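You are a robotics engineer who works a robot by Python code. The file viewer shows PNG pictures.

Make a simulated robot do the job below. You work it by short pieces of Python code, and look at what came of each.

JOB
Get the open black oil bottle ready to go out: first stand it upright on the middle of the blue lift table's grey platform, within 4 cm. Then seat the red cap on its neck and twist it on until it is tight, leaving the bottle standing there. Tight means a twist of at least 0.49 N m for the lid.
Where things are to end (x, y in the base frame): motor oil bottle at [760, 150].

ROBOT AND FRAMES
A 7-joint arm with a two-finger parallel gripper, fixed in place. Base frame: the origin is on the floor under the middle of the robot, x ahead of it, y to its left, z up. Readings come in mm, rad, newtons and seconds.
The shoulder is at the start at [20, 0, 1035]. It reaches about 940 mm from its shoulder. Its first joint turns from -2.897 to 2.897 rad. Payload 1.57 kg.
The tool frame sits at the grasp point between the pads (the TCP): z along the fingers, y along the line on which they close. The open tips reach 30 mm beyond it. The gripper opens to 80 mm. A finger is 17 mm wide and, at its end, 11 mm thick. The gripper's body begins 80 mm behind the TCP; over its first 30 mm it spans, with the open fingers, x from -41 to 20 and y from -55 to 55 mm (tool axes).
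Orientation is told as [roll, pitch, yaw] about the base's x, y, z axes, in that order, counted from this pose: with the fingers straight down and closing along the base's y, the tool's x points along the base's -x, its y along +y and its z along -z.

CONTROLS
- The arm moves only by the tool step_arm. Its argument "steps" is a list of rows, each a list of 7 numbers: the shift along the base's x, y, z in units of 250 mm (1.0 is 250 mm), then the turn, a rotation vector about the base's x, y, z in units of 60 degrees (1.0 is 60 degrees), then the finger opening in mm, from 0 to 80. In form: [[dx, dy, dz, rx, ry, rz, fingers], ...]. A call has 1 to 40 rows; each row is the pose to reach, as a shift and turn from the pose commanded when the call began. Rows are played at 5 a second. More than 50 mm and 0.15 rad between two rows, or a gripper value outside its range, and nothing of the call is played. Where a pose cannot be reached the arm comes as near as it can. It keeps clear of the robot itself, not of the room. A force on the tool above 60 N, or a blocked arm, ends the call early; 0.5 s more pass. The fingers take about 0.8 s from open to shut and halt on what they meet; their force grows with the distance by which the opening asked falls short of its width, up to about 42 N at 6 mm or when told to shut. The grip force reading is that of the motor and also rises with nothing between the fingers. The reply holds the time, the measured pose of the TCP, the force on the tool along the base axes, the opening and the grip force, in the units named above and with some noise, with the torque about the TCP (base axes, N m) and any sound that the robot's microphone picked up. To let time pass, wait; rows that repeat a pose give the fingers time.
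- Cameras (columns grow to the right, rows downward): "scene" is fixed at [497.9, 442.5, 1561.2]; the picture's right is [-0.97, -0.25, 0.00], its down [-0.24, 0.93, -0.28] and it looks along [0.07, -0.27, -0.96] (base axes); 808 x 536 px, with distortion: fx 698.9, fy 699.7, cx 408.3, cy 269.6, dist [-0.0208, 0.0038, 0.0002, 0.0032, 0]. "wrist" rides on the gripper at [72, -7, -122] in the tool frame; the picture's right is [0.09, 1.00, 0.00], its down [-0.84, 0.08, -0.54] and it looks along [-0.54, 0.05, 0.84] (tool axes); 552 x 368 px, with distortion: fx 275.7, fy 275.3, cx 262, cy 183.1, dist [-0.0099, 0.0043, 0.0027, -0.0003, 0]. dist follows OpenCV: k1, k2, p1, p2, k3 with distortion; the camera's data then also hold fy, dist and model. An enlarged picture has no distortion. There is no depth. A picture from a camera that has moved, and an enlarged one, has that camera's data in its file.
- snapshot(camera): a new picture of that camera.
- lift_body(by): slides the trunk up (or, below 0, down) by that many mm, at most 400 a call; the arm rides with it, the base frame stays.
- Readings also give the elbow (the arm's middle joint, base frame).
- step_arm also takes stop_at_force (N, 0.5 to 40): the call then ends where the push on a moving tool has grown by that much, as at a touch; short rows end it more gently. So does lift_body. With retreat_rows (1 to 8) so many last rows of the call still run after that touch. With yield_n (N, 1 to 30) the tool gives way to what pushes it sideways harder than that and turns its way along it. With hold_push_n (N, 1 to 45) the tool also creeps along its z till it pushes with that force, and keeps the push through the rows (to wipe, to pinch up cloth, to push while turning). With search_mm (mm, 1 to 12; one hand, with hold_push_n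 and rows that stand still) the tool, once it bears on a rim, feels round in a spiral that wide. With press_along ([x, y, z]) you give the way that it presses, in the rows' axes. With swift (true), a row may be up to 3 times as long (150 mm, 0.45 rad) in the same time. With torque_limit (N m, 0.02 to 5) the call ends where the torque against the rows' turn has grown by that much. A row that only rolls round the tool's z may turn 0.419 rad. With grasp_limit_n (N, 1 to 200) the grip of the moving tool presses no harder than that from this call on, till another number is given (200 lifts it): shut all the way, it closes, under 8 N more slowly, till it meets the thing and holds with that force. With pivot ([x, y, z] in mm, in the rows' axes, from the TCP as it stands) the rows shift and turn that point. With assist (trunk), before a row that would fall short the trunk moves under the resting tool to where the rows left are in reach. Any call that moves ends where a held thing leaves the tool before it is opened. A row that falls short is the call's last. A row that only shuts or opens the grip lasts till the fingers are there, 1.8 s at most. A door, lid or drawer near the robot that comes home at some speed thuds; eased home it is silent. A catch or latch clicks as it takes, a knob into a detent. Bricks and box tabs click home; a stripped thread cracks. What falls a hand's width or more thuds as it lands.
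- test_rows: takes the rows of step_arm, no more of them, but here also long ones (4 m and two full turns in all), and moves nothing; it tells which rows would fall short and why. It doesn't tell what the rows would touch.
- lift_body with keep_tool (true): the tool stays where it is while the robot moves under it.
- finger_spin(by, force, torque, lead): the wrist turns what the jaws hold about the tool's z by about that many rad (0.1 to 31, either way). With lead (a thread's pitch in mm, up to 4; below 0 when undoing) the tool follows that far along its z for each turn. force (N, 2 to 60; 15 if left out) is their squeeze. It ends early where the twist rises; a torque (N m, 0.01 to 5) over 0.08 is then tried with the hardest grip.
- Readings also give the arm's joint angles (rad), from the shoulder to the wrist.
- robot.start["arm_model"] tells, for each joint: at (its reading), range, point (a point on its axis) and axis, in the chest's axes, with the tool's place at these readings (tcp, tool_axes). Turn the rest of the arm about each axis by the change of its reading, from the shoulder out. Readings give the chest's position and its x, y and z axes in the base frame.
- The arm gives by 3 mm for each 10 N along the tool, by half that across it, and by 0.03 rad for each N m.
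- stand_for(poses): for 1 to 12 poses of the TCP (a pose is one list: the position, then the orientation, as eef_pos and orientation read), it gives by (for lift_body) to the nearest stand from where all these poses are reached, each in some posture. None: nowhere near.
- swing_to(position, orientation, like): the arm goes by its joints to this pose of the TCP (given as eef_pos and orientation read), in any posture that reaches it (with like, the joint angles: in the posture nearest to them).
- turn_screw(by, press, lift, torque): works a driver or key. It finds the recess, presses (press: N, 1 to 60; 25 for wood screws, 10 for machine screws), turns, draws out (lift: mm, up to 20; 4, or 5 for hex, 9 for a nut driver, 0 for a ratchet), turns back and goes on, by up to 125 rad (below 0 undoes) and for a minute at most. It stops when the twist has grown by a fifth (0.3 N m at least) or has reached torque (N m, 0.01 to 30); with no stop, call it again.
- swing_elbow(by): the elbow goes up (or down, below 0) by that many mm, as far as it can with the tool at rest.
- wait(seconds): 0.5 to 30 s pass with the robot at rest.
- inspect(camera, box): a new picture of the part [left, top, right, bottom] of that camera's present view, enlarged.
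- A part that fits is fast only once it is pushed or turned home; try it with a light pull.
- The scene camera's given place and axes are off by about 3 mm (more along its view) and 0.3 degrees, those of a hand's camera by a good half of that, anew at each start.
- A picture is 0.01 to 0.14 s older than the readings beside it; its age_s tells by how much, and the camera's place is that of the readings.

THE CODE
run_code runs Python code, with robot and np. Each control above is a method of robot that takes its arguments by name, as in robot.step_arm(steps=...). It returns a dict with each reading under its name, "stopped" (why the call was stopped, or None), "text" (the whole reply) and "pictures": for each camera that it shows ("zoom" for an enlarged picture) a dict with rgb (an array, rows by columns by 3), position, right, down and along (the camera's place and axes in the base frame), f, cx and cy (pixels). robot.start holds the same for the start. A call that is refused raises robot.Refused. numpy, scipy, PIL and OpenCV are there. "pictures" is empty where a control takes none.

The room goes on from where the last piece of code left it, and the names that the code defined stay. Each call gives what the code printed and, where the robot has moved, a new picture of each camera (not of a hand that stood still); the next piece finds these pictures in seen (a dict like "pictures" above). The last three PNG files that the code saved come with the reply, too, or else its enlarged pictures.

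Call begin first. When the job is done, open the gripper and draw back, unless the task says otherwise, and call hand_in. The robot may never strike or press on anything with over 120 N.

Request:
begin()

```text
The code runs in /workdir/runs/start0.
time_s: 0.0
eef_pos: [451.3, -182.5, 812.1]
orientation: [0.001, -0.001, 0.0]
contact_force: [-0.5, 0.6, 0.4]
wrist_torque: [-0.02, -0.01, -0.01]
opening: 79.8
finger_force: 0.1
joint angles: [0.445, 0.63, 0.052, 1.913, -0.054, 0.6, -0.358]
elbow: [238.1, -100.9, 1306.0]
trunk travel left (down, up): [-50.0, 65.0]
chest position: [0.9, -0.2, 1035.0]
chest axes: [[1.0, 0.0, 0.0], [0.0, 1.0, 0.0], [0.0, 0.0, 1.0]]
at 0 s; pictures: scene, wrist
```

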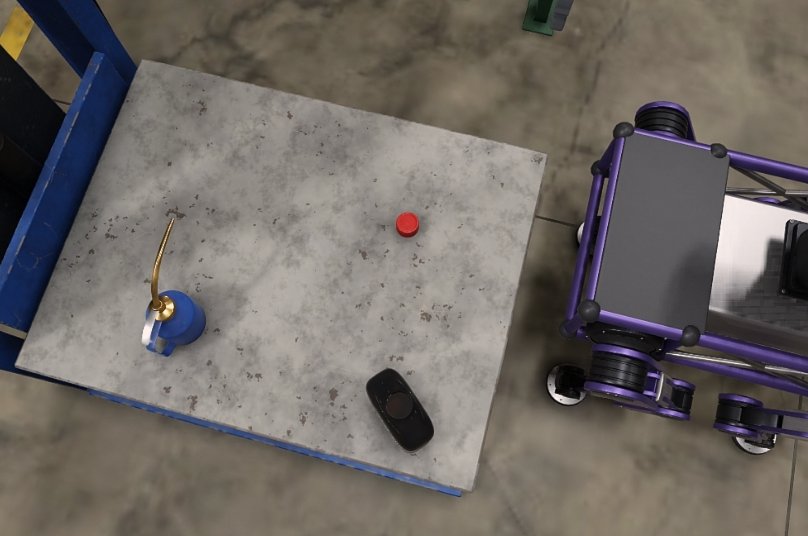

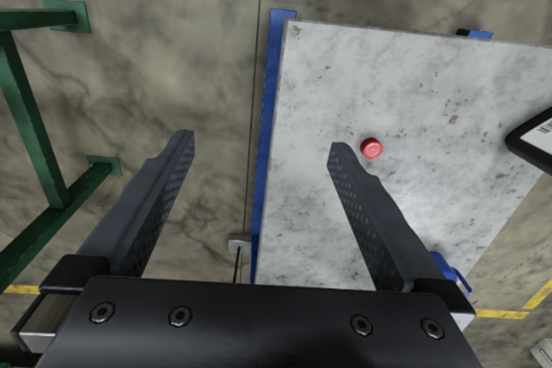

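```python
print(robot.start.keys())
for k,v in robot.start.items():
    if k!='pictures': print(k,v)
for k,v in robot.start['pictures'].items():
    print(k,{a:b for a,b in v.items() if a!='rgb'})
r=robot.inspect(camera='scene',box=[340,350,470,470])
print({a:b for a,b in r['pictures']['zoom'].items() if a!='rgb'})
r=robot.inspect(camera='scene',box=[370,195,450,255])
r=robot.inspect(camera='wrist',box=[430,80,552,200])
```

```text
dict_keys(['stopped', 'text', 'time_s', 'eef_pos', 'orientation', 'contact_force', 'wrist_torque', 'opening', 'finger_force', 'joint angles', 'elbow', 'trunk travel left (down, up)', 'chest position', 'chest axes', 'pictures', 'arm_model'])
stopped None
text time_s: 0.0
eef_pos: [451.3, -182.5, 812.1]
orientation: [0.001, -0.001, 0.0]
contact_force: [-0.5, 0.6, 0.4]
wrist_torque: [-0.02, -0.01, -0.01]
opening: 79.8
finger_force: 0.1
joint angles: [0.445, 0.63, 0.052, 1.913, -0.054, 0.6, -0.358]
elbow: [238.1, -100.9, 1306.0]
trunk travel left (down, up): [-50.0, 65.0]
chest position: [0.9, -0.2, 1035.0]
chest axes: [[1.0, 0.0, 0.0], [0.0, 1.0, 0.0], [0.0, 0.0, 1.0]]
time_s 0.0
eef_pos [451.3, -182.5, 812.1]
orientation [0.001, -0.001, 0.0]
contact_force [-0.5, 0.6, 0.4]
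wrist_torque [-0.02, -0.01, -0.01]
opening 79.8
finger_force 0.1
joint angles [0.445, 0.63, 0.052, 1.913, -0.054, 0.6, -0.358]
elbow [238.1, -100.9, 1306.0]
trunk travel left (down, up) [-50.0, 65.0]
chest position [0.9, -0.2, 1035.0]
chest axes [[1.0, 0.0, 0.0], [0.0, 1.0, 0.0], [0.0, 0.0, 1.0]]
arm_model {'at': [0.44506, 0.62954, 0.05288, 1.91253, -0.0548, 0.60074, -0.35709], 'range': [[-2.86234, 2.86234], [-1.46608, 2.05949], [-2.56563, 2.56563], [0.03491, 2.56563], [-2.86234, 2.86234], [-2.00713, 2.00713], [-3.00197, 3.00197]], 'point': [[20.0, 0.0, -150.0], [20.0, 0.0, 0.0], [77.4, -27.4, 87.3], [238.3, -102.0, 269.8], [324.8, -136.4, 197.8], [450.8, -183.4, 1.5], [450.8, -183.4, -68.5]], 'axis': [[0.0, 0.0, -1.0], [0.4305, 0.9026, 0.0], [0.5314, -0.2534, 0.8083], [0.3914, 0.9197, 0.0311], [0.5298, -0.1976, -0.8248], [0.3495, 0.9369, 0.0001], [0.0001, 0.0001, -1.0]], 'slides': [False, False, False, False, False, False, False], 'tcp': [450.9, -183.4, -223.5], 'tool_axes': [[-1.0, -0.0001, -0.0001], [-0.0001, 1.0, 0.0001], [0.0001, 0.0001, -1.0]]}
scene {'position': array([ 497.9,  442.5, 1561.2]), 'right': array([-0.968, -0.251,  0.   ]), 'down': array([-0.241 ,  0.9296, -0.2787]), 'along': array([ 0.07  , -0.2698, -0.9604]), 'f': 698.9, 'cx': 408.3, 'cy': 269.6, 'fy': 699.7, 'dist': array([-0.0208,  0.0038,  0.0002,  0.0032,  0.    ]), 'model': 'radial', 'age_s': 0.076}
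wrist {'position': array([ 378.9, -189.8,  932.8]), 'right': array([-9.270e-02,  9.957e-01,  3.000e-04]), 'down': array([0.8373, 0.0777, 0.5411]), 'along': array([ 0.5388,  0.0504, -0.8409]), 'f': 275.7, 'cx': 262.0, 'cy': 183.1, 'fy': 275.3, 'dist': array([-0.0099,  0.0043,  0.0027, -0.0003,  0.    ]), 'model': 'radial', 'age_s': 0.084}
{'position': array([ 497.9,  442.5, 1561.2]), 'right': array([-0.968, -0.251,  0.   ]), 'down': array([-0.241 ,  0.9296, -0.2787]), 'along': array([ 0.07  , -0.2698, -0.9604]), 'f': 3128.2, 'cx': 419.6, 'cy': -359.6, 'age_s': 0.076}
at 0 s; pictures: 002_zoom.png, 003_zoom.png, 004_zoom.png
```

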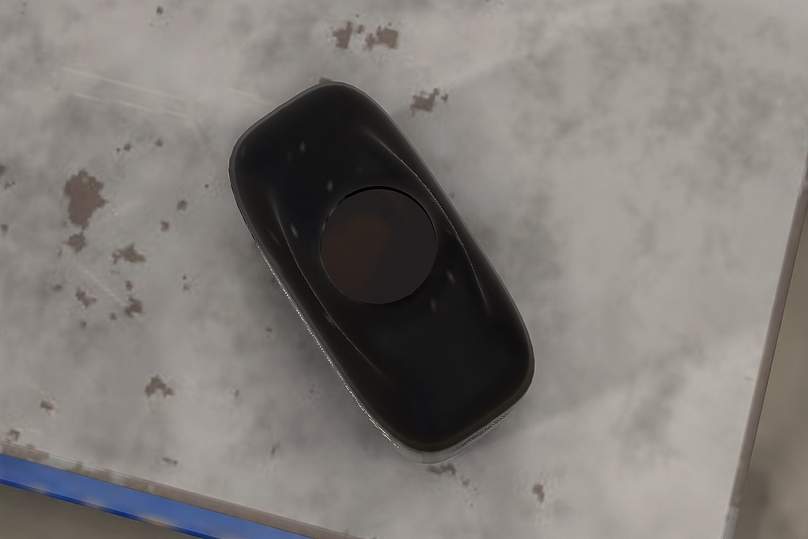

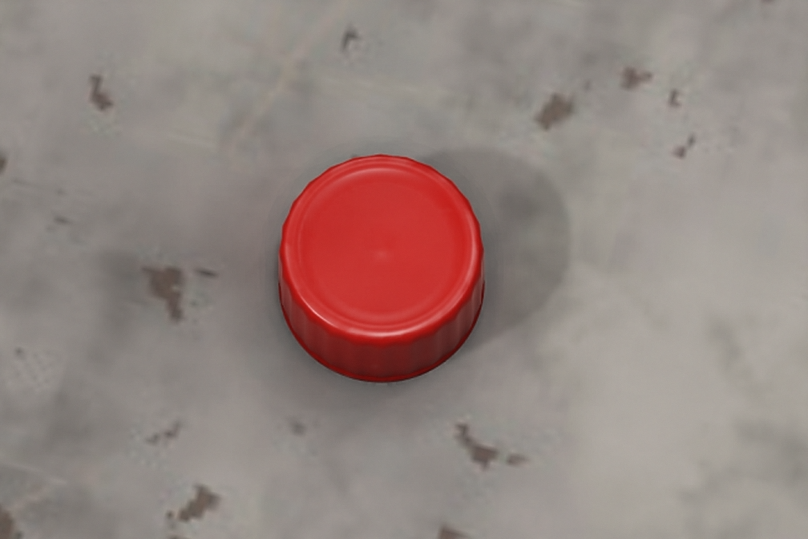

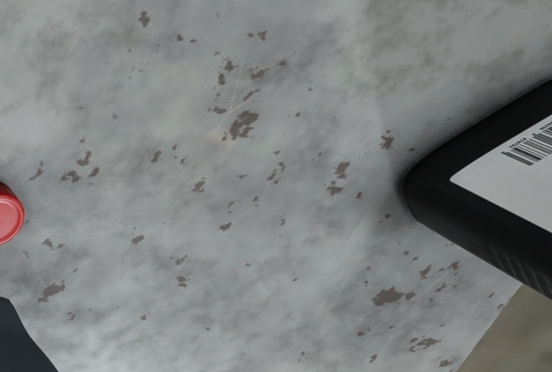

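```python
import cv2
from scipy.spatial.transform import Rotation as Rot
from PIL import Image
def ray(p,u,v):
    K=np.array([[p['f'],0,p['cx']],[0,p.get('fy',p['f']),p['cy']],[0,0,1]])
    d=np.array(p.get('dist',np.zeros(5)),float)
    x,y=cv2.undistortPoints(np.array([[[u,v]]],float),K,d)[0,0]
    w=x*np.array(p['right'])+y*np.array(p['down'])+np.array(p['along'])
    return np.array(p['position'],float),w/np.linalg.norm(w)
def onz(p,u,v,z):
    o,w=ray(p,u,v); return o+w*(z-o[2])/w[2]
def tri(*obs):
    A=np.zeros((3,3));b=np.zeros(3);R=[]
    for p,u,v in obs:
        o,w=ray(p,u,v);M=np.eye(3)-np.outer(w,w);A+=M;b+=M@o;R.append((o,M))
    X=np.linalg.solve(A,b)
    return X,[round(float(np.linalg.norm(M@(X-o))),2) for o,M in R]
def proj(p,X):
    X=np.atleast_2d(X)-np.array(p['position'])
    c=np.stack([X@np.array(p['right']),X@np.array(p['down']),X@np.array(p['along'])],1)
    K=np.array([[p['f'],0,p['cx']],[0,p.get('fy',p['f']),p['cy']],[0,0,1]])
    d=np.array(p.get('dist',np.zeros(5)),float)
    return cv2.projectPoints(c,np.zeros(3),np.zeros(3),K,d)[0][:,0]
S0=robot.start['pictures']['scene'];W0=robot.start['pictures']['wrist']
print('cap',tri((S0,407.5,222.5),(W0,372.5,149)))
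print('corner',tri((S0,546,154),(W0,287,21)))
X,_=tri((S0,546,154),(W0,287,21))
for uv in [(546,154),(142,60),(16,367),(472,490)]:
    print(onz(S0,*uv,X[2]))
for z in [600,650,700,750,800]: print(z,onz(S0,399,404,z))
```

```text
cap (array([598.42139115,  48.61725604, 439.51948369]), [3.82, 3.82])
corner (array([ 395.35545719, -147.98432502,  418.67830023]), [1.72, 1.72])
[ 397.03663075 -148.32412947  418.67830023]
[1169.42949112 -149.21980063  418.67830023]
[1167.90061556  446.50932295  418.67830023]
[395.4034395  443.1637345  418.67830023]
600 [532.67088722 359.33020175 600.        ]
650 [530.86216441 363.65655414 650.        ]
700 [529.0534416  367.98290652 700.        ]
750 [527.2447188  372.30925891 750.        ]
800 [525.43599599 376.63561129 800.        ]
at 0 s; pictures: none, as the robot has not moved
```

```python
R0=np.diag([-1.,1,-1])
state={'r':robot.start}
def Rtool(o): return Rot.from_euler('xyz',o).as_matrix()@R0
cmd={'p':np.array([451.3,-182.5,812.1]),'R':Rot.from_euler('xyz',[0,0,0]),'g':80}
def show(r):
    print({k:r[k] for k in ['stopped','time_s','eef_pos','orientation','contact_force','wrist_torque','opening','finger_force','joint angles'] if k in r})
def sync(r):
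    cmd['p']=np.array(r['eef_pos'],float);cmd['R']=Rot.from_euler('xyz',r['orientation'])
def rows_to(p=None,o=None,g=None,step=40,astep=0.12,hold=0):
    p=cmd['p'] if p is None else np.array(p,float)
    Rn=cmd['R'] if o is None else (o if isinstance(o,Rot) else Rot.from_euler('xyz',o))
    g=cmd['g'] if g is None else g
    d=p-cmd['p'];rv=(Rn*cmd['R'].inv()).as_rotvec()
    n=int(max(1,np.ceil(np.linalg.norm(d)/step),np.ceil(np.linalg.norm(rv)/astep)))
    rows=[list(d*(i/n)/250)+list(rv*(i/n)/(np.pi/3))+[g] for i in range(1,n+1)]
    rows+= [rows[-1]]*hold
    return [[float(x) for x in r] for r in rows],p,Rn,g
def go(p=None,o=None,g=None,step=40,astep=0.12,hold=0,quiet=False,**kw):
    rows,p,Rn,g=rows_to(p,o,g,step,astep,hold)
    r=robot.step_arm(steps=rows,**kw)
    cmd['g']=g
    if r['stopped'] or kw.get('hold_push_n') or kw.get('yield_n'): sync(r)
    else: cmd['p']=p;cmd['R']=Rn
    state['r']=r
    if not quiet: show(r)
    return r
r=go([420,200,830])
print(r['text'])
Wa=r['pictures']['wrist']
```

```text
{'stopped': None, 'time_s': 2.5, 'eef_pos': [420.2, 199.9, 828.0], 'orientation': [-0.001, -0.001, 0.0], 'contact_force': [0.1, 0.5, -0.7], 'wrist_torque': [-0.04, 0.0, -0.03], 'opening': 79.8, 'finger_force': 0.1, 'joint angles': [-0.428, 0.557, 0.045, 1.988, -0.047, 0.6, 0.504]}
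time_s: 2.5
eef_pos: [420.2, 199.9, 828.0]
orientation: [-0.001, -0.001, 0.0]
contact_force: [0.1, 0.5, -0.7]
wrist_torque: [-0.04, 0.0, -0.03]
opening: 79.8
finger_force: 0.1
joint angles: [-0.428, 0.557, 0.045, 1.988, -0.047, 0.6, 0.504]
elbow: [220.3, 93.8, 1321.3]
joints allow a turn about the tool's z of: [3.491, -4.363]
trunk travel left (down, up): [-50.0, 65.0]
chest position: [0.9, -0.2, 1035.0]
chest axes: [[1.0, 0.0, 0.0], [0.0, 1.0, 0.0], [0.0, 0.0, 1.0]]
Traceback (most recent call last):
  File "code3", line 30, in <module>
    Wa=r['pictures']['wrist']
       ~~~~~~~~~~~~~^^^^^^^^^
KeyError: 'wrist'
at 2 s; pictures: scene, wrist
```

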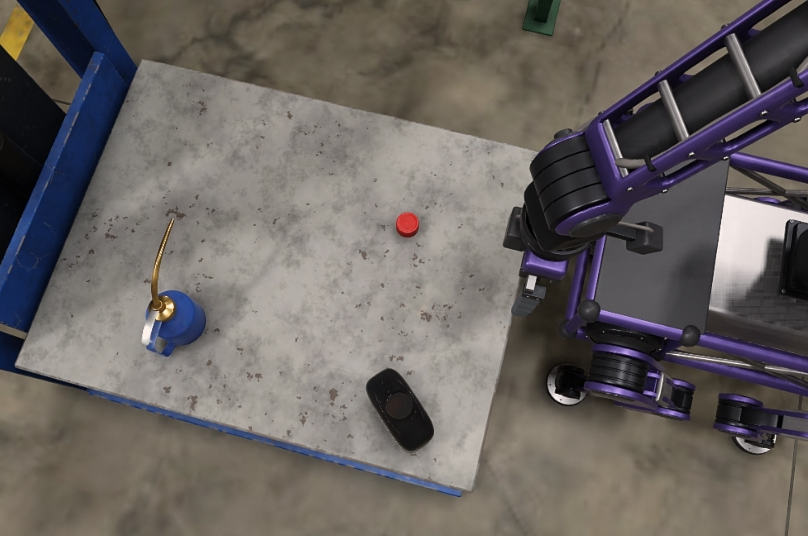

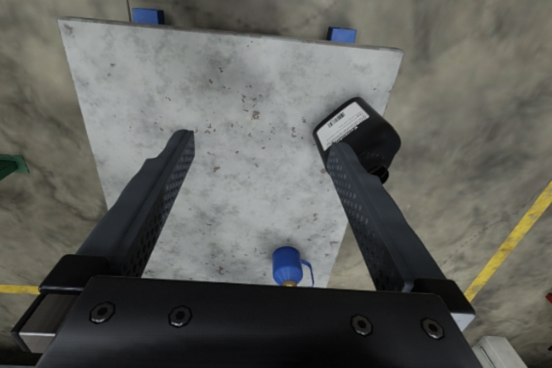

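```python
Wa=seen['wrist']
r=go([400,360,780],hold=2)
Wb=robot.snapshot(camera='wrist')['pictures']['wrist']
Zb=robot.inspect(camera='wrist',box=[170,90,350,250])['pictures']['zoom']
```

```text
{'stopped': None, 'time_s': 4.2, 'eef_pos': [400.9, 359.4, 779.3], 'orientation': [0.001, -0.001, 0.0], 'contact_force': [1.0, 0.0, -0.8], 'wrist_torque': [0.03, 0.02, 0.0], 'opening': 79.8, 'finger_force': 0.1, 'joint angles': [-0.733, 0.798, 0.033, 1.693, -0.04, 0.651, 0.789]}
at 4 s; pictures: scene, wrist, 009_zoom.png
```

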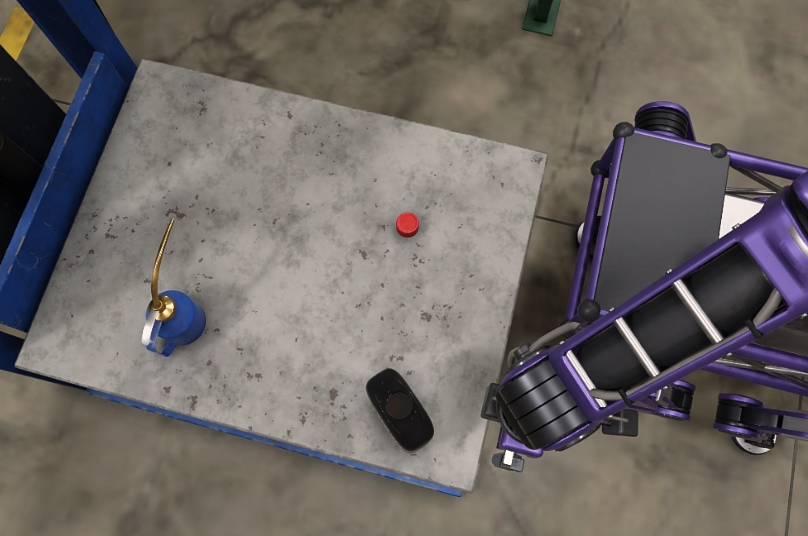

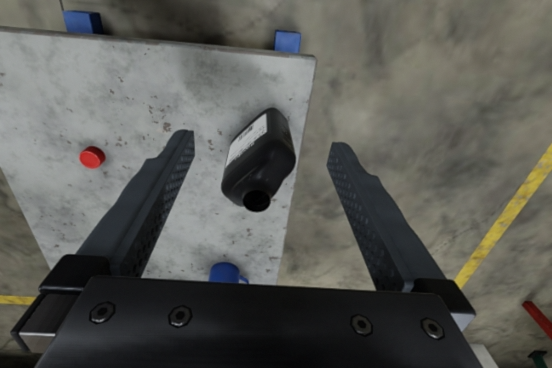

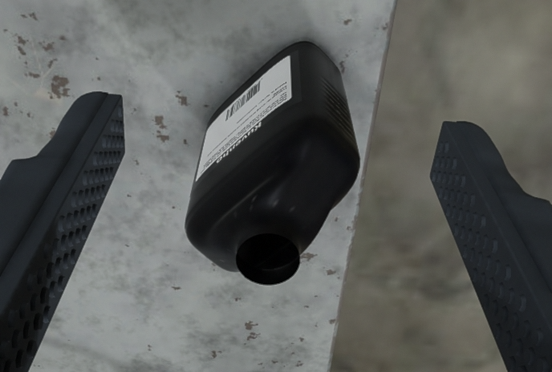

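```python
Zs=robot.inspect(camera='scene',box=[340,350,470,470])['pictures']['zoom']
N,e=tri((Zs,378.5,244.5),(Zb,268,259));print(N,e)
z=N[2]
for uv in [(320,247),(437,243),(378,186),(380,303)]: print(onz(Zs,*uv,z)-N)
for uv in [(237,259),(299,259),(268,233),(268,285)]: print(onz(Zb,*uv,z)-N)
for zz in [560,580]:
  print([onz(Zs,*uv,zz).round(1) for uv in [(228,165),(337,82),(535,375),(425,455)]])
print('corner',tri((S0,472,490),(Wb,316,57)))
print('cap',tri((S0,407.5,222.5),(Wb,90,159),(W0,372.5,149)))
def save(p,name,gam=0.5,sc=2):
    a=(255*(p['rgb']/255.)**gam).astype(np.uint8)
    Image.fromarray(cv2.resize(a,None,fx=sc,fy=sc,interpolation=cv2.INTER_CUBIC)).save(name)
save(Zb,'a.png');save(Zs,'b.png',sc=1.5)
```

```text
[530.86447364 364.26031064 627.37439999] [1.87, 1.87]
[16.82458678  3.17381492  0.        ]
[-16.21349283  -6.59196714   0.        ]
[  4.83171473 -18.31406153   0.        ]
[-4.3785437  14.37512796  0.        ]
[  1.07285543 -14.59050027   0.        ]
[-2.00291161 18.2430937   0.        ]
[-17.1406081    0.44427516   0.        ]
[17.15193265  3.28654221  0.        ]
[array([586.2, 344.5, 560. ]), array([559.5, 310.4, 560. ]), array([476.1, 383.2, 560. ]), array([503.3, 415.2, 560. ])]
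[array([584.5, 346.5, 580. ]), array([558.3, 313. , 580. ]), array([476.6, 384.4, 580. ]), array([503.2, 415.8, 580. ])]
corner (array([391.82825828, 446.05041201, 407.79742914]), [3.87, 3.87])
cap (array([599.64445081,  49.70832483, 437.70255026]), [4.01, 2.23, 4.14])
at 4 s; pictures: a.png, b.png
```

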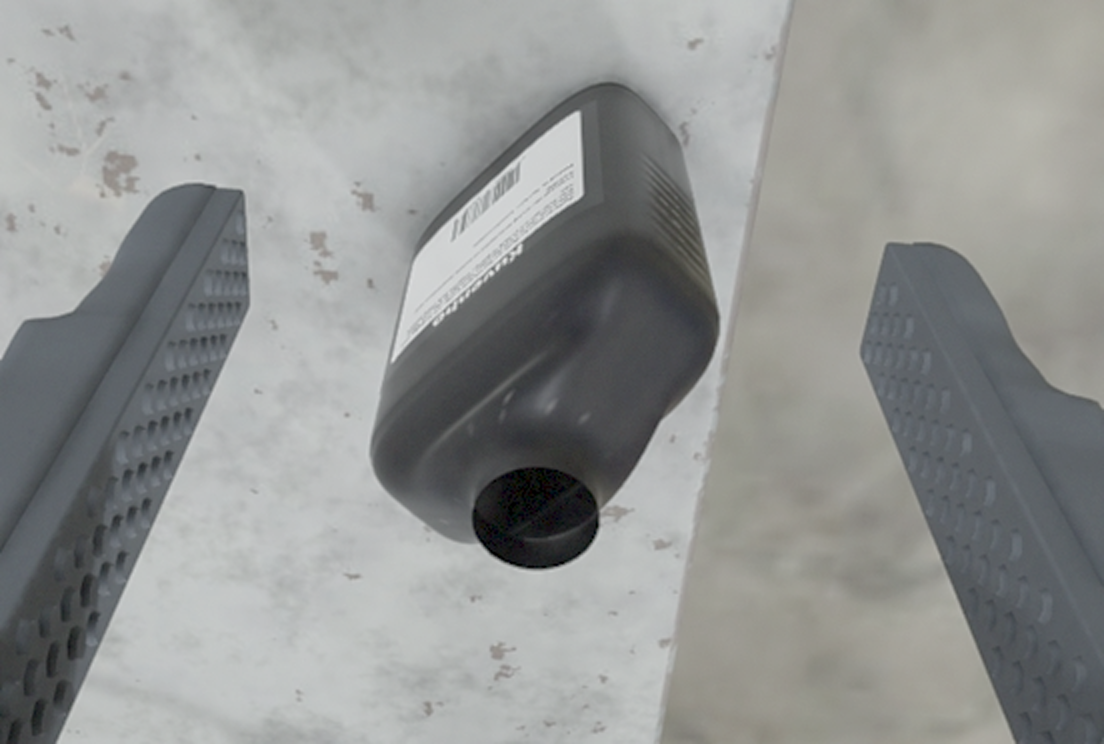

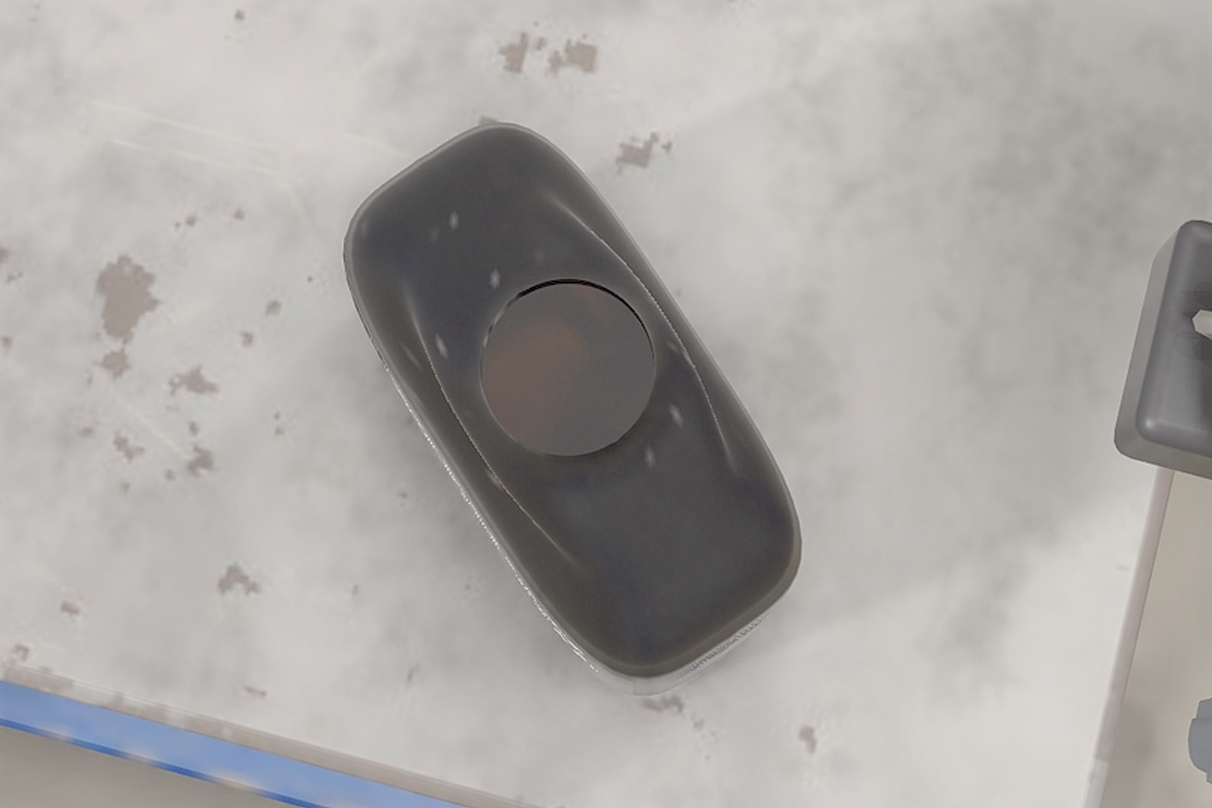

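```python
r=go([420,235,760],quiet=True)
o=[0,-0.7,0.85]
rows,*_=rows_to([445,265,640],o)
print(robot.test_rows(steps=rows)['text'])
```

```text
every row is in reach
at 5 s; pictures: scene, wrist
```

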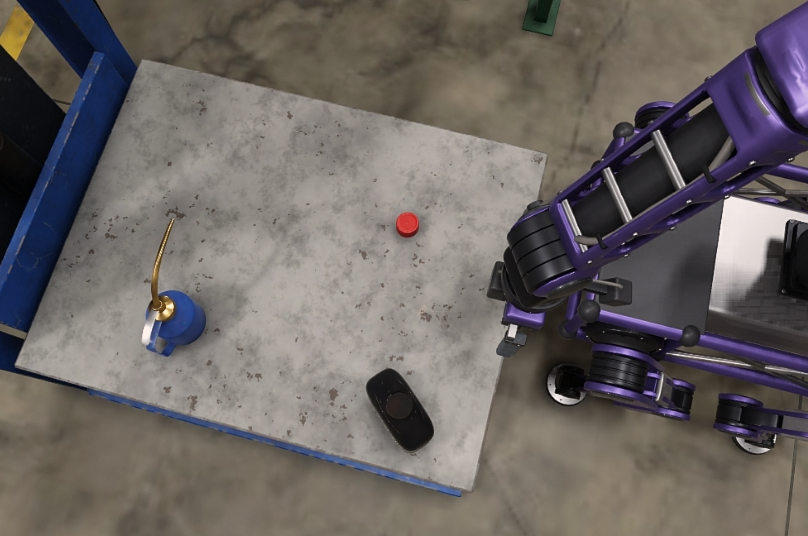

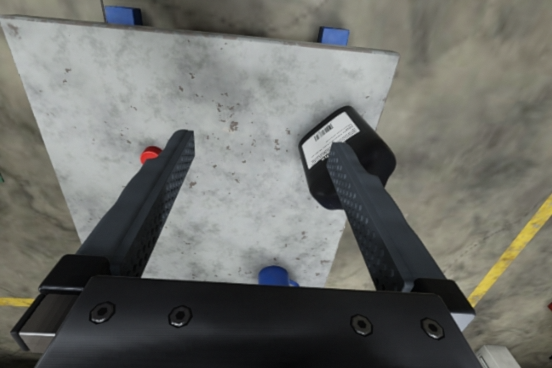

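```python
r=go([448,268,655],o,hold=2)
Wc=robot.snapshot(camera='wrist')['pictures']['wrist']
Zc=robot.inspect(camera='wrist',box=[190,130,340,230])['pictures']['zoom']
save(Wc,'a.png');save(Zc,'b.png')
```

```text
{'stopped': None, 'time_s': 7.9, 'eef_pos': [447.3, 268.1, 654.7], 'orientation': [0.005, -0.699, 0.847], 'contact_force': [-0.3, 0.6, -0.8], 'wrist_torque': [0.0, -0.02, -0.01], 'opening': 79.8, 'finger_force': 0.1, 'joint angles': [-0.541, 1.073, -0.099, 2.073, -0.452, -0.737, 0.126]}
at 8 s; pictures: scene, wrist, a.png, b.png
```

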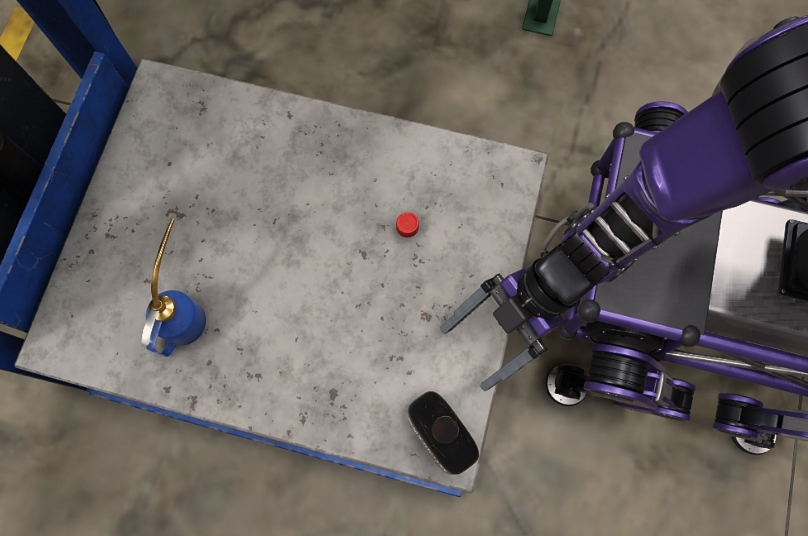

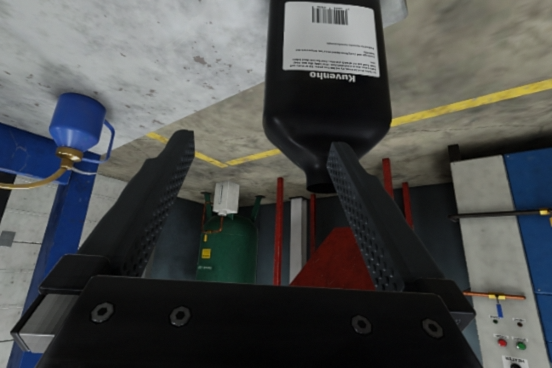

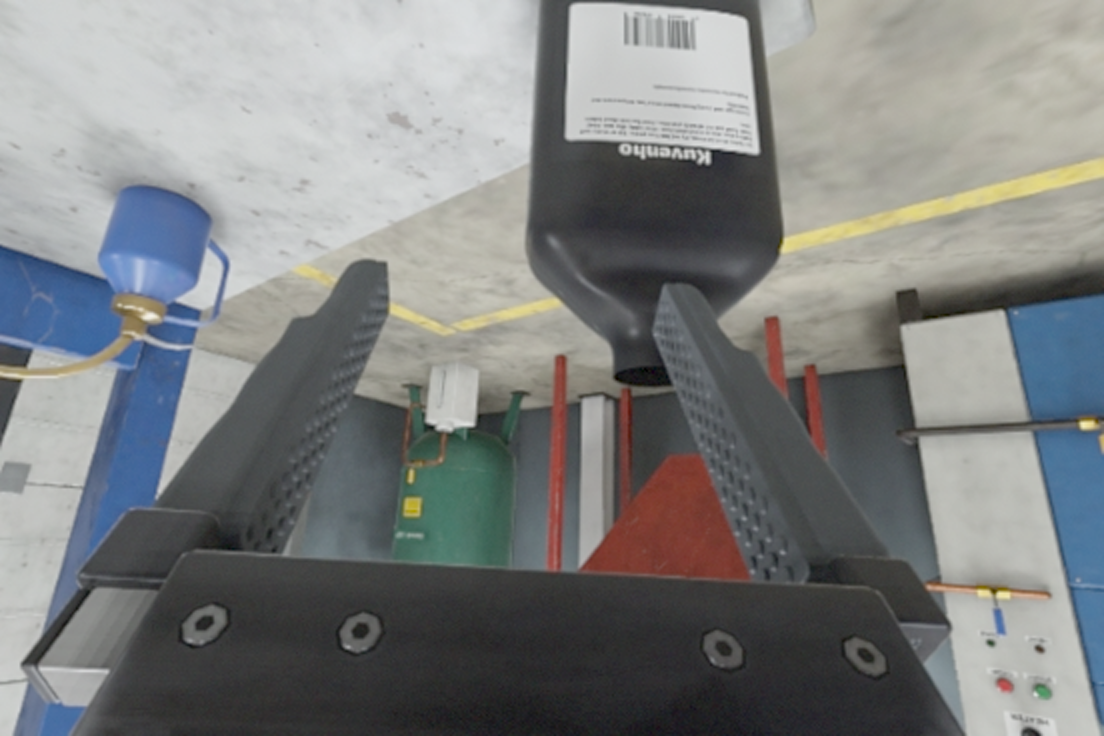

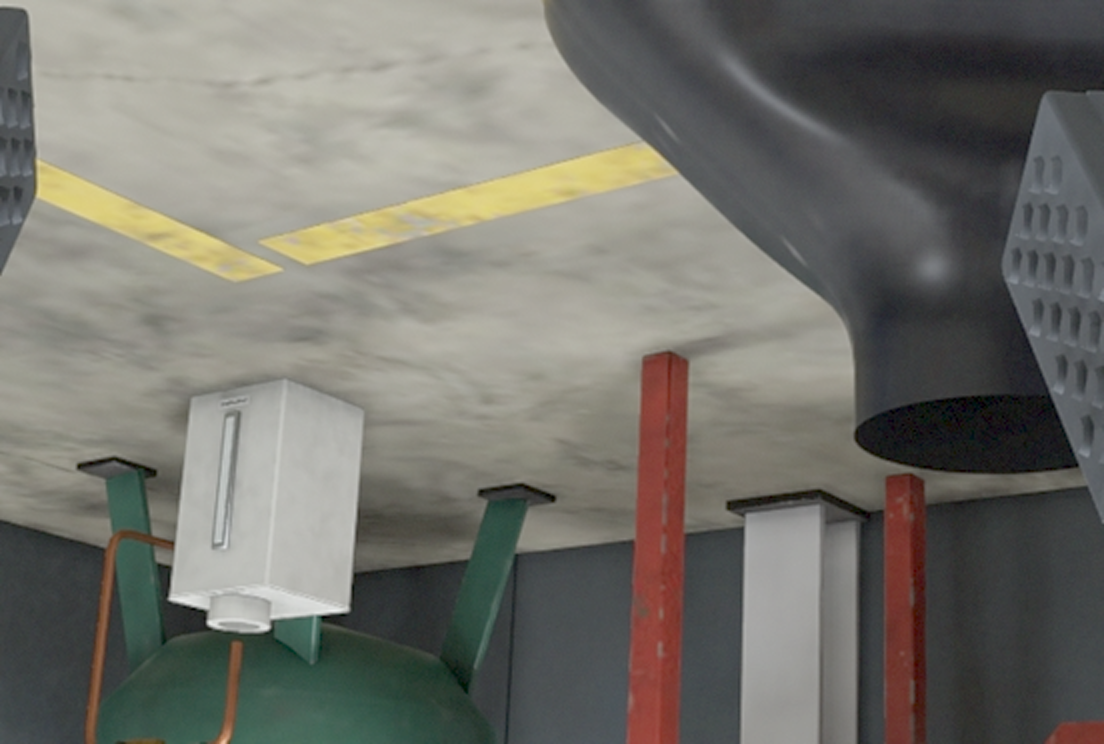

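```python
Z1=robot.inspect(camera='scene',box=[380,370,510,490])['pictures']['zoom']
r=robot.wait(seconds=2);print(r['text'])
Z2=robot.inspect(camera='scene',box=[380,370,510,490])['pictures']['zoom']
save(Z1,'a.png',sc=1.5);save(Z2,'b.png',sc=1.5)
```

```text
time_s: 9.9
eef_pos: [447.3, 267.9, 654.8]
orientation: [0.005, -0.698, 0.846]
contact_force: [0.5, 0.1, -0.1]
mean force: [-0.13, 0.01, 0.06]
wrist_torque: [-0.02, 0.03, 0.03]
opening: 79.8
finger_force: 0.1
joint angles: [-0.541, 1.073, -0.099, 2.073, -0.45, -0.735, 0.126]
elbow: [307.9, 168.6, 1172.4]
trunk travel left (down, up): [-50.0, 65.0]
chest position: [0.9, -0.2, 1034.7]
chest axes: [[1.0, 0.0, 0.0], [0.0, 1.0, 0.0], [0.0, 0.0, 1.0]]
at 10 s; pictures: scene, wrist, a.png, b.png
```

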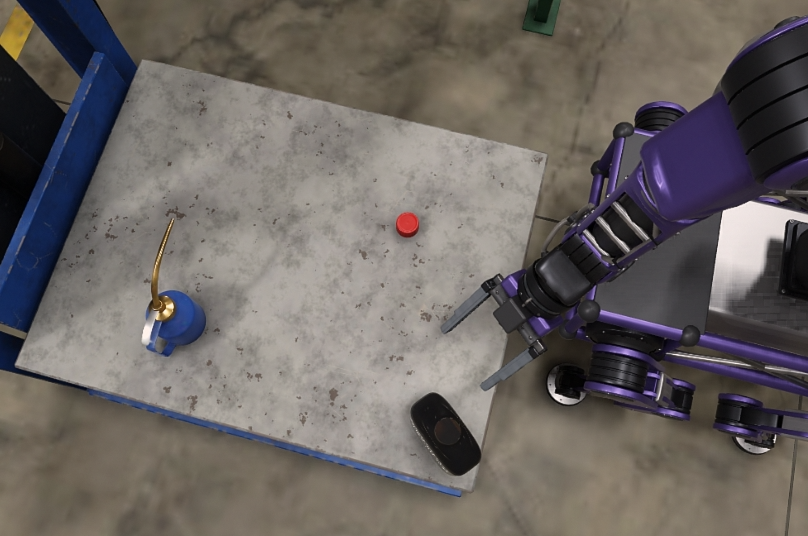

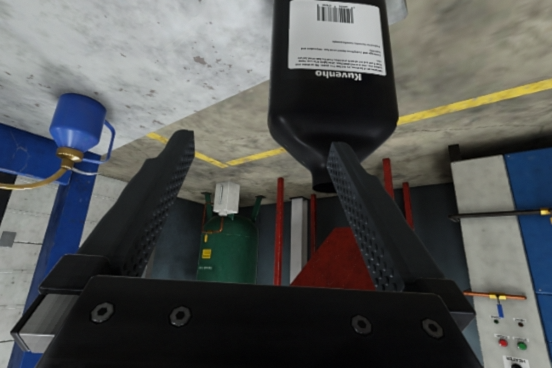

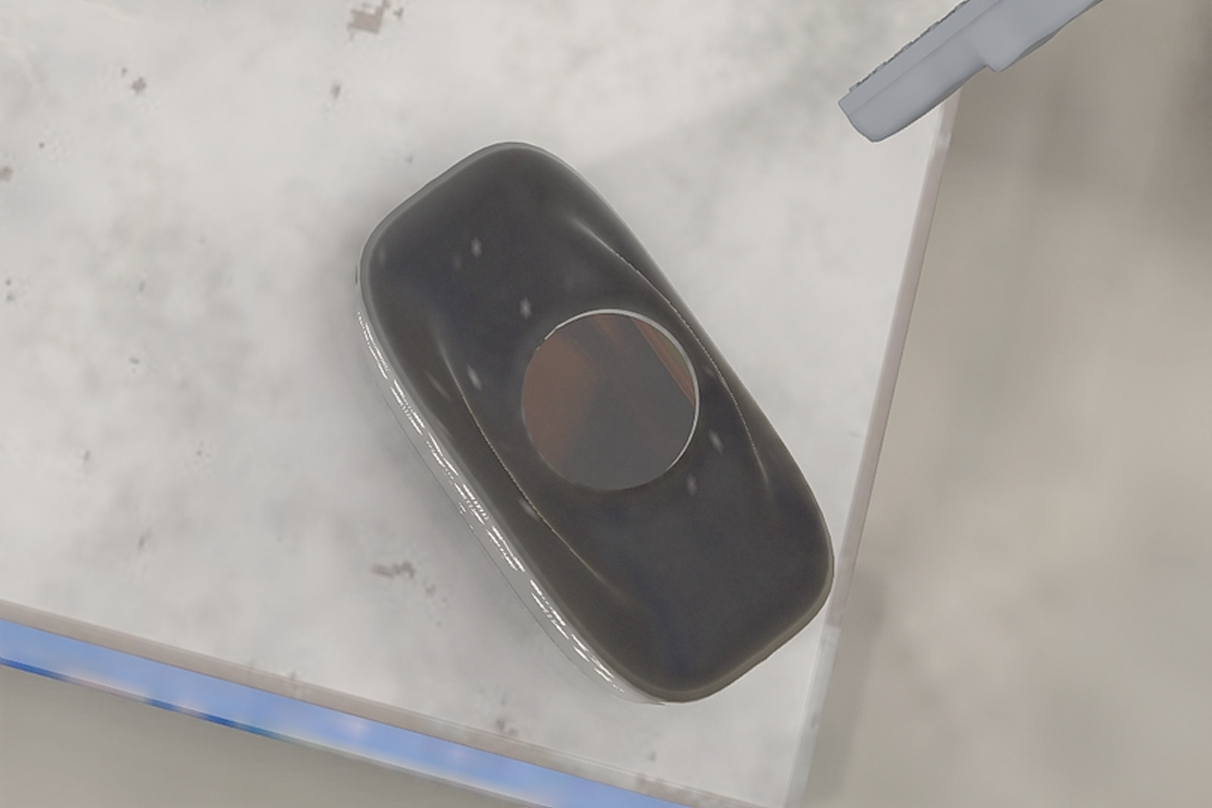

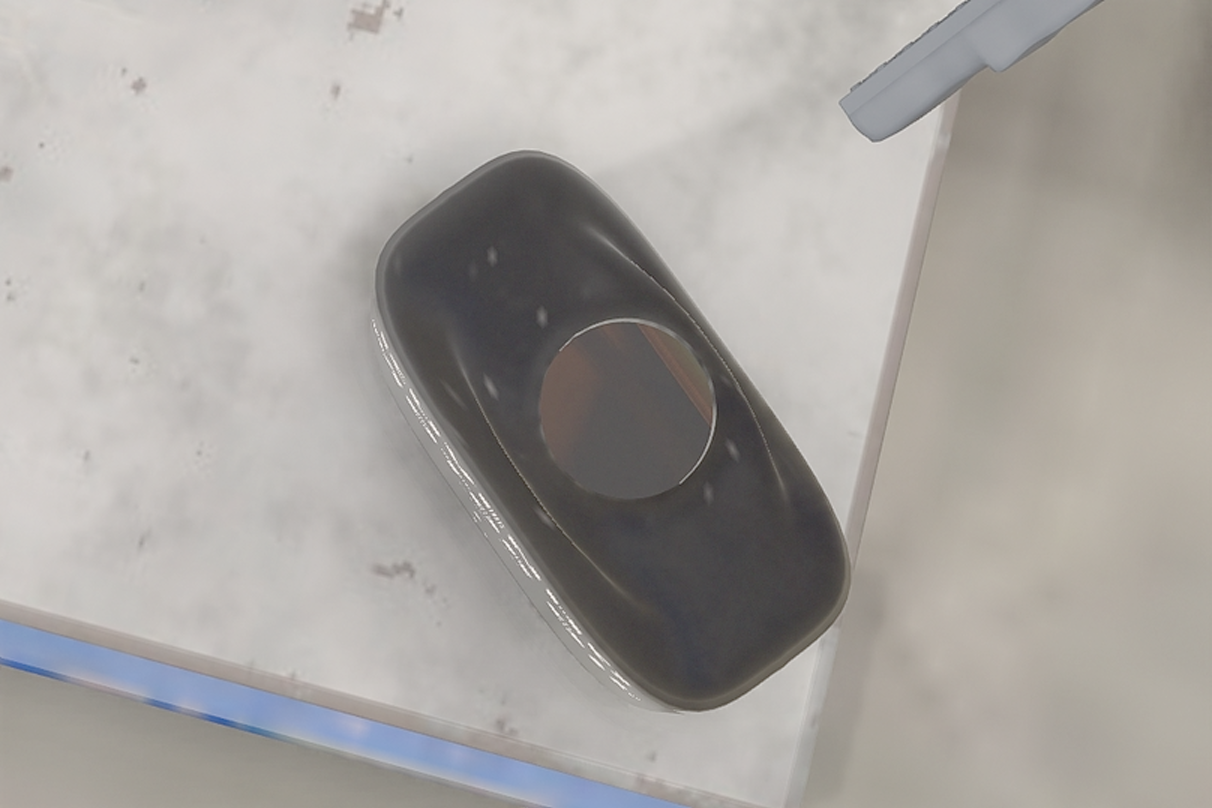

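```python
r=robot.wait(seconds=1)
Z3=robot.inspect(camera='scene',box=[380,370,510,490])['pictures']['zoom']
a=cv2.cvtColor(Z2['rgb'],cv2.COLOR_RGB2GRAY);b=cv2.cvtColor(Z3['rgb'],cv2.COLOR_RGB2GRAY);c=cv2.cvtColor(Z1['rgb'],cv2.COLOR_RGB2GRAY)
for im in (c,a,b):
    m=(im<45);m[:90]=0
    ys,xs=np.nonzero(m);print(xs.mean(),ys.mean(),len(xs))
print(r['time_s'],Z3['age_s'])
```

```text
398.87395423131056 284.96751593364013 63231
409.4938715064436 290.4925796389073 63474
409.52020854334677 290.51129347278226 63488
10.9 0.082
at 11 s; pictures: scene, wrist, 024_zoom.png
```

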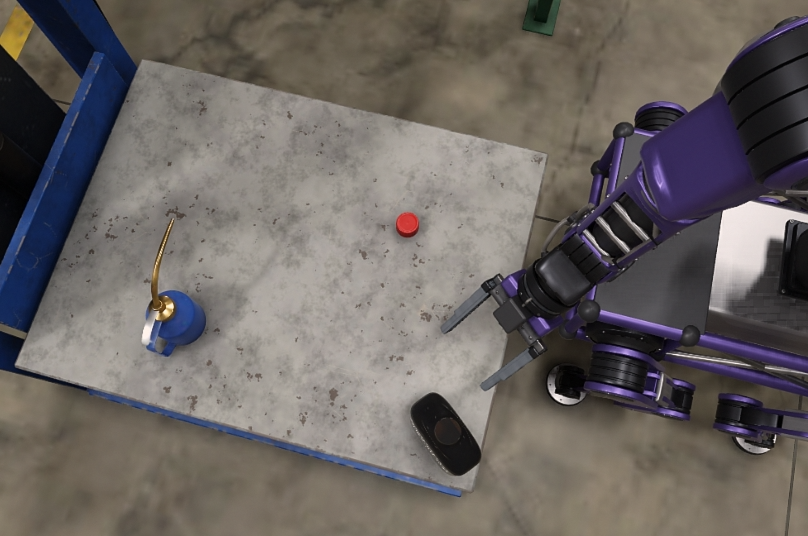

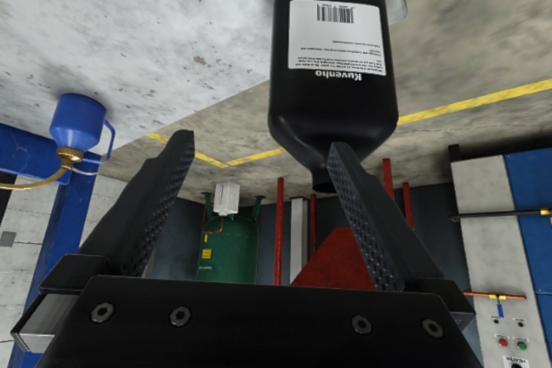

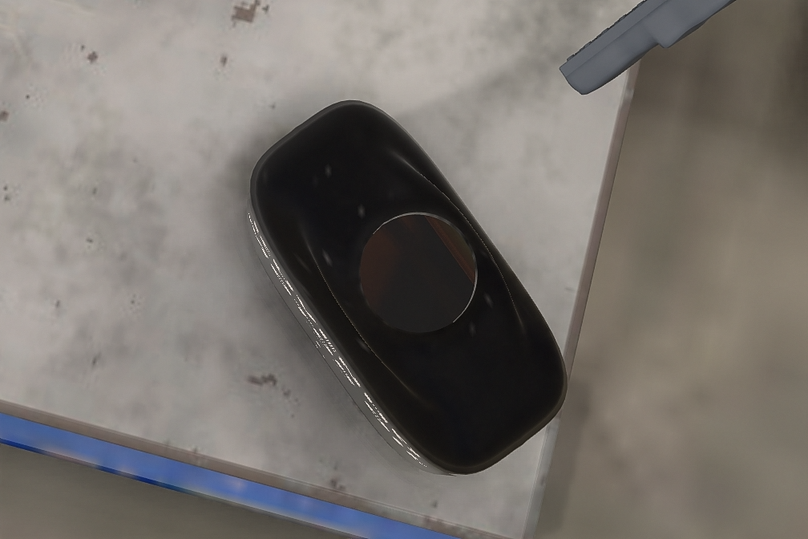

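```python
print(onz(Z3,418,273,627))
r=go([400,285,660],hold=2)
Wd=robot.snapshot(camera='wrist')['pictures']['wrist']
Zd=robot.inspect(camera='wrist',box=[185,110,335,210])['pictures']['zoom']
save(Wd,'a.png');save(Zd,'b.png')
```

```text
[460.97398191 379.10343922 627.        ]
{'stopped': None, 'time_s': 11.8, 'eef_pos': [400.2, 283.5, 658.6], 'orientation': [0.005, -0.698, 0.846], 'contact_force': [0.1, -0.2, 0.0], 'wrist_torque': [0.01, -0.01, -0.01], 'opening': 79.8, 'finger_force': 0.1, 'joint angles': [-0.635, 1.054, -0.084, 2.182, -0.309, -0.806, 0.07]}
at 12 s; pictures: scene, wrist, a.png, b.png
```

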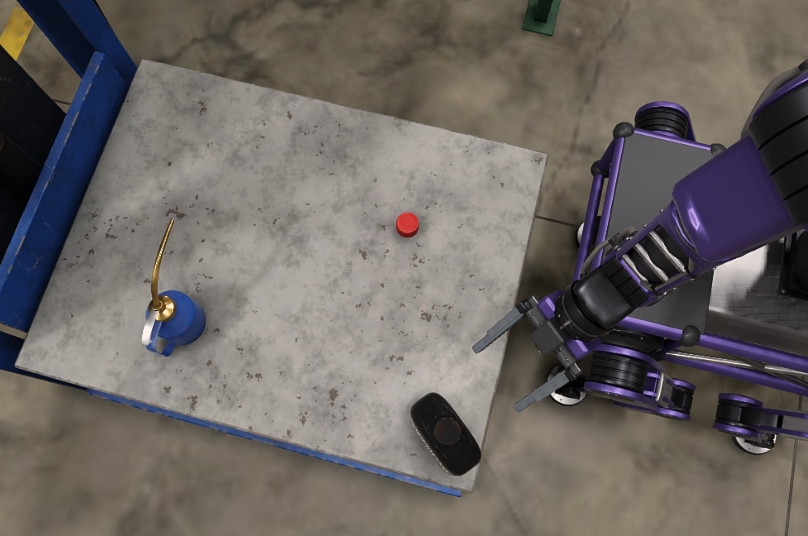

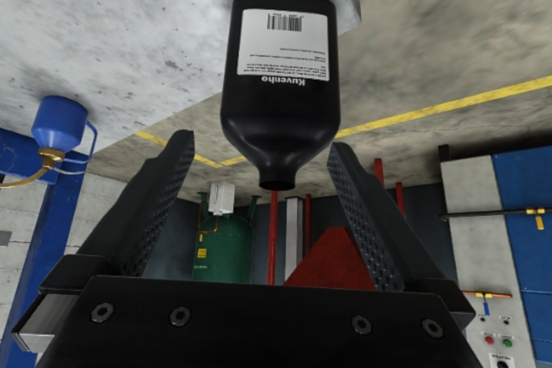

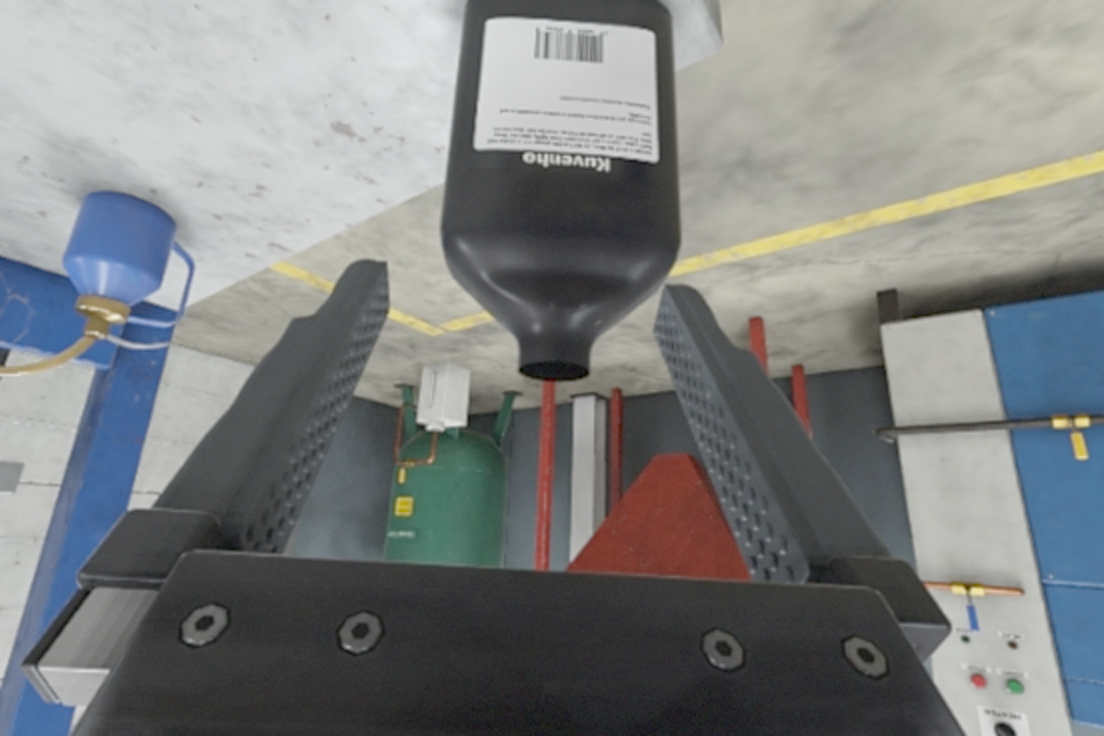

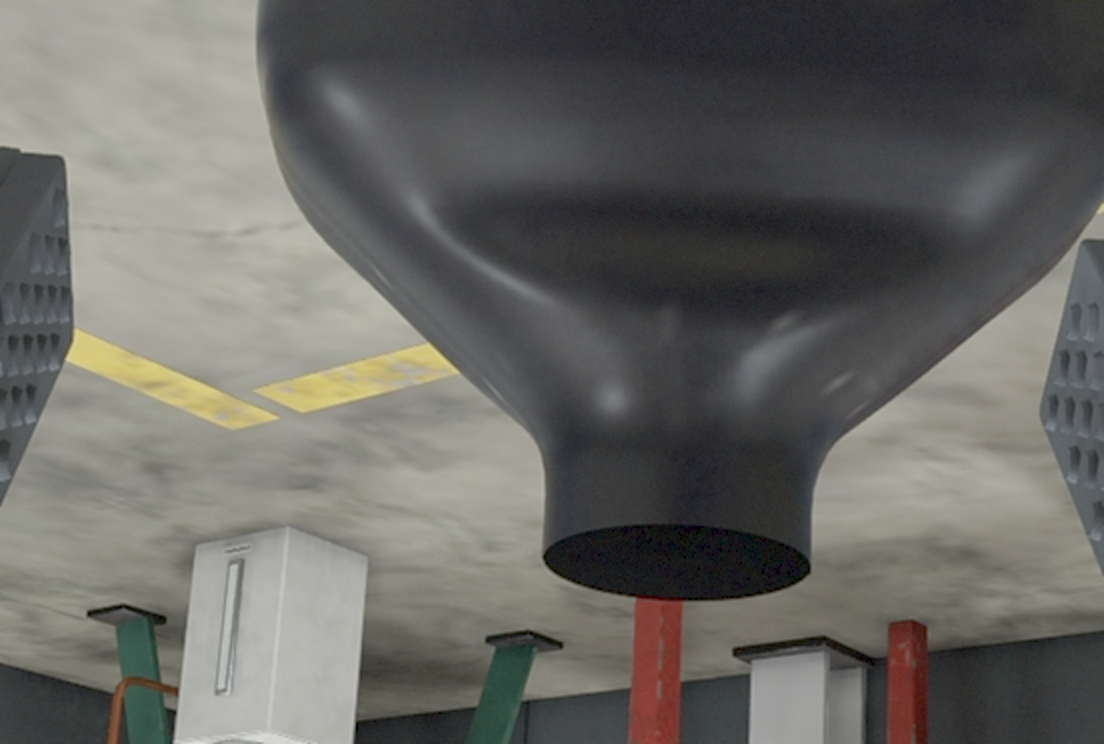

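```python
N,e=tri((Z3,418,273),(Zd,677/2,562/2));print(N,e)
n=np.array([np.cos(.85),np.sin(.85),0]);t=np.array([-n[1],n[0],0])
def onplane(p,u,v,P,n):
    o,w=ray(p,u,v);return o+w*((P-o)@n)/(w@n)
for uv in [(543,556),(811,568),(543,450),(822,460),(300,210),(257,40)]:
    X=onplane(Zd,uv[0]/2,uv[1]/2,N,n);print(uv,round((X-N)@t,1),round(X[2],1))
# body orientation from scene silhouette
m=(cv2.cvtColor(Z3['rgb'],cv2.COLOR_RGB2GRAY)<45).astype(np.uint8);m[:95]=0
cs,_=cv2.findContours(m,cv2.RETR_EXTERNAL,cv2.CHAIN_APPROX_NONE);c=max(cs,key=len)[:,0]
P=np.array([onz(Z3,u,v,565)[:2] for u,v in c[::3]],np.float32)
print(cv2.minAreaRect(P))
m=(cv2.cvtColor(Zs['rgb'],cv2.COLOR_RGB2GRAY)<45).astype(np.uint8)
cs,_=cv2.findContours(m,cv2.RETR_EXTERNAL,cv2.CHAIN_APPROX_NONE);c=max(cs,key=len)[:,0]
P=np.array([onz(Zs,u,v,565)[:2] for u,v in c[::3]],np.float32)
print(cv2.minAreaRect(P))
print(robot.stand_for(poses=[[460,380,560,0,0,-0.72],[760,150,560,0,0,-0.72],[760,150,700,0,0,0],[598,49,440,0,0,0]])['text'])
```

```text
[459.51431373 380.43866065 630.31136871] [1.94, 1.94]
(543, 556) -15.1 630.7
(811, 568) 19.1 629.7
(543, 450) -15.9 616.5
(822, 460) 20.3 615.0
(300, 210) -50.1 585.5
(257, 40) -58.2 560.7
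((460.52130126953125, 379.4965515136719), (57.386314392089844, 116.16439819335938), 50.1806526184082)
((531.1166381835938, 363.1900939941406), (55.86494445800781, 116.19893646240234), 47.89438247680664)
by: None
at 12 s; pictures: scene, wrist
```

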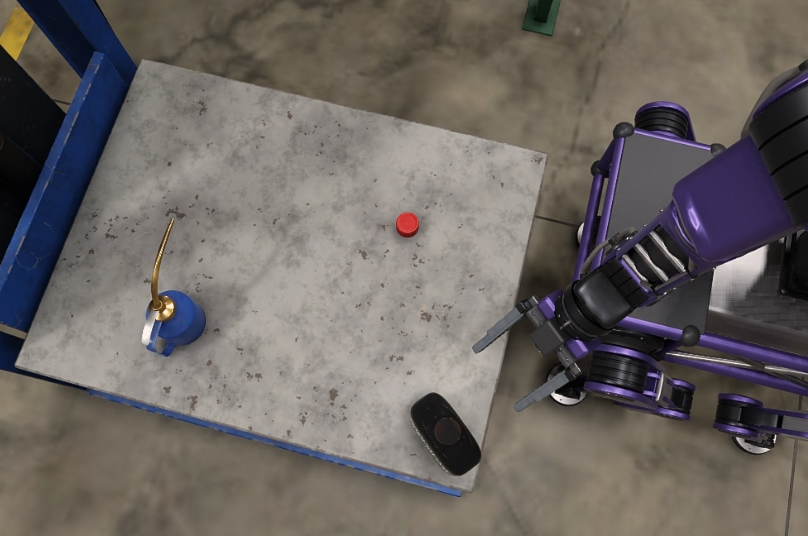

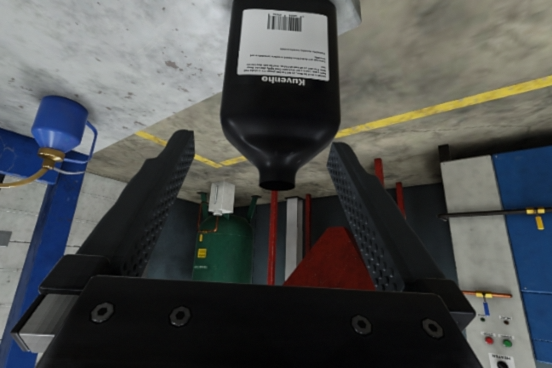

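```python
print(robot.stand_for(poses=[[760,150,640,0,0,0]])['text'])
for th in [0.2,0.3,0.45,0.6,0.785]:
    print(th,robot.stand_for(poses=[[760,150,630,0,-th,0.2]])['text'],[robot.stand_for(poses=[[760,150,630,0,-th,0.2+s*d] for s in (-1,1)])['text'] for d in (0.5,0.7,0.8,0.9,1.0)])
print(robot.stand_for(poses=[[460,380,548,0,-.785,-0.707],[395,435,633,0,-.785,-0.707],[760,150,548,0,-.785,0.2]])['text'])
print(robot.stand_for(poses=[[599,49,435,0,-.6,0.08]])['text'])
r=go([390,290,770])
rows,*_=rows_to([395,435,740],[0,-.785,-.707])
print(robot.test_rows(steps=rows)['text'])
```

```text
by: None
0.2 by: None ['by: None', 'by: None', 'by: None', 'by: None', 'by: None']
0.3 by: None ['by: None', 'by: None', 'by: None', 'by: None', 'by: None']
0.45 by: None ['by: None', 'by: None', 'by: None', 'by: None', 'by: None']
0.6 by: 0.0 ['by: None', 'by: None', 'by: None', 'by: None', 'by: None']
0.785 by: 0.0 ['by: 0.0', 'by: None', 'by: None', 'by: None', 'by: None']
by: None
by: 0.0
{'stopped': None, 'time_s': 12.9, 'eef_pos': [387.5, 288.5, 768.5], 'orientation': [0.005, -0.697, 0.844], 'contact_force': [0.3, -0.3, 0.0], 'wrist_torque': [-0.03, 0.03, -0.01], 'opening': 79.8, 'finger_force': 0.2, 'joint angles': [-0.663, 0.705, -0.08, 2.347, -0.349, -0.625, 0.131]}
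every row is in reach
at 13 s; pictures: scene, wrist
```

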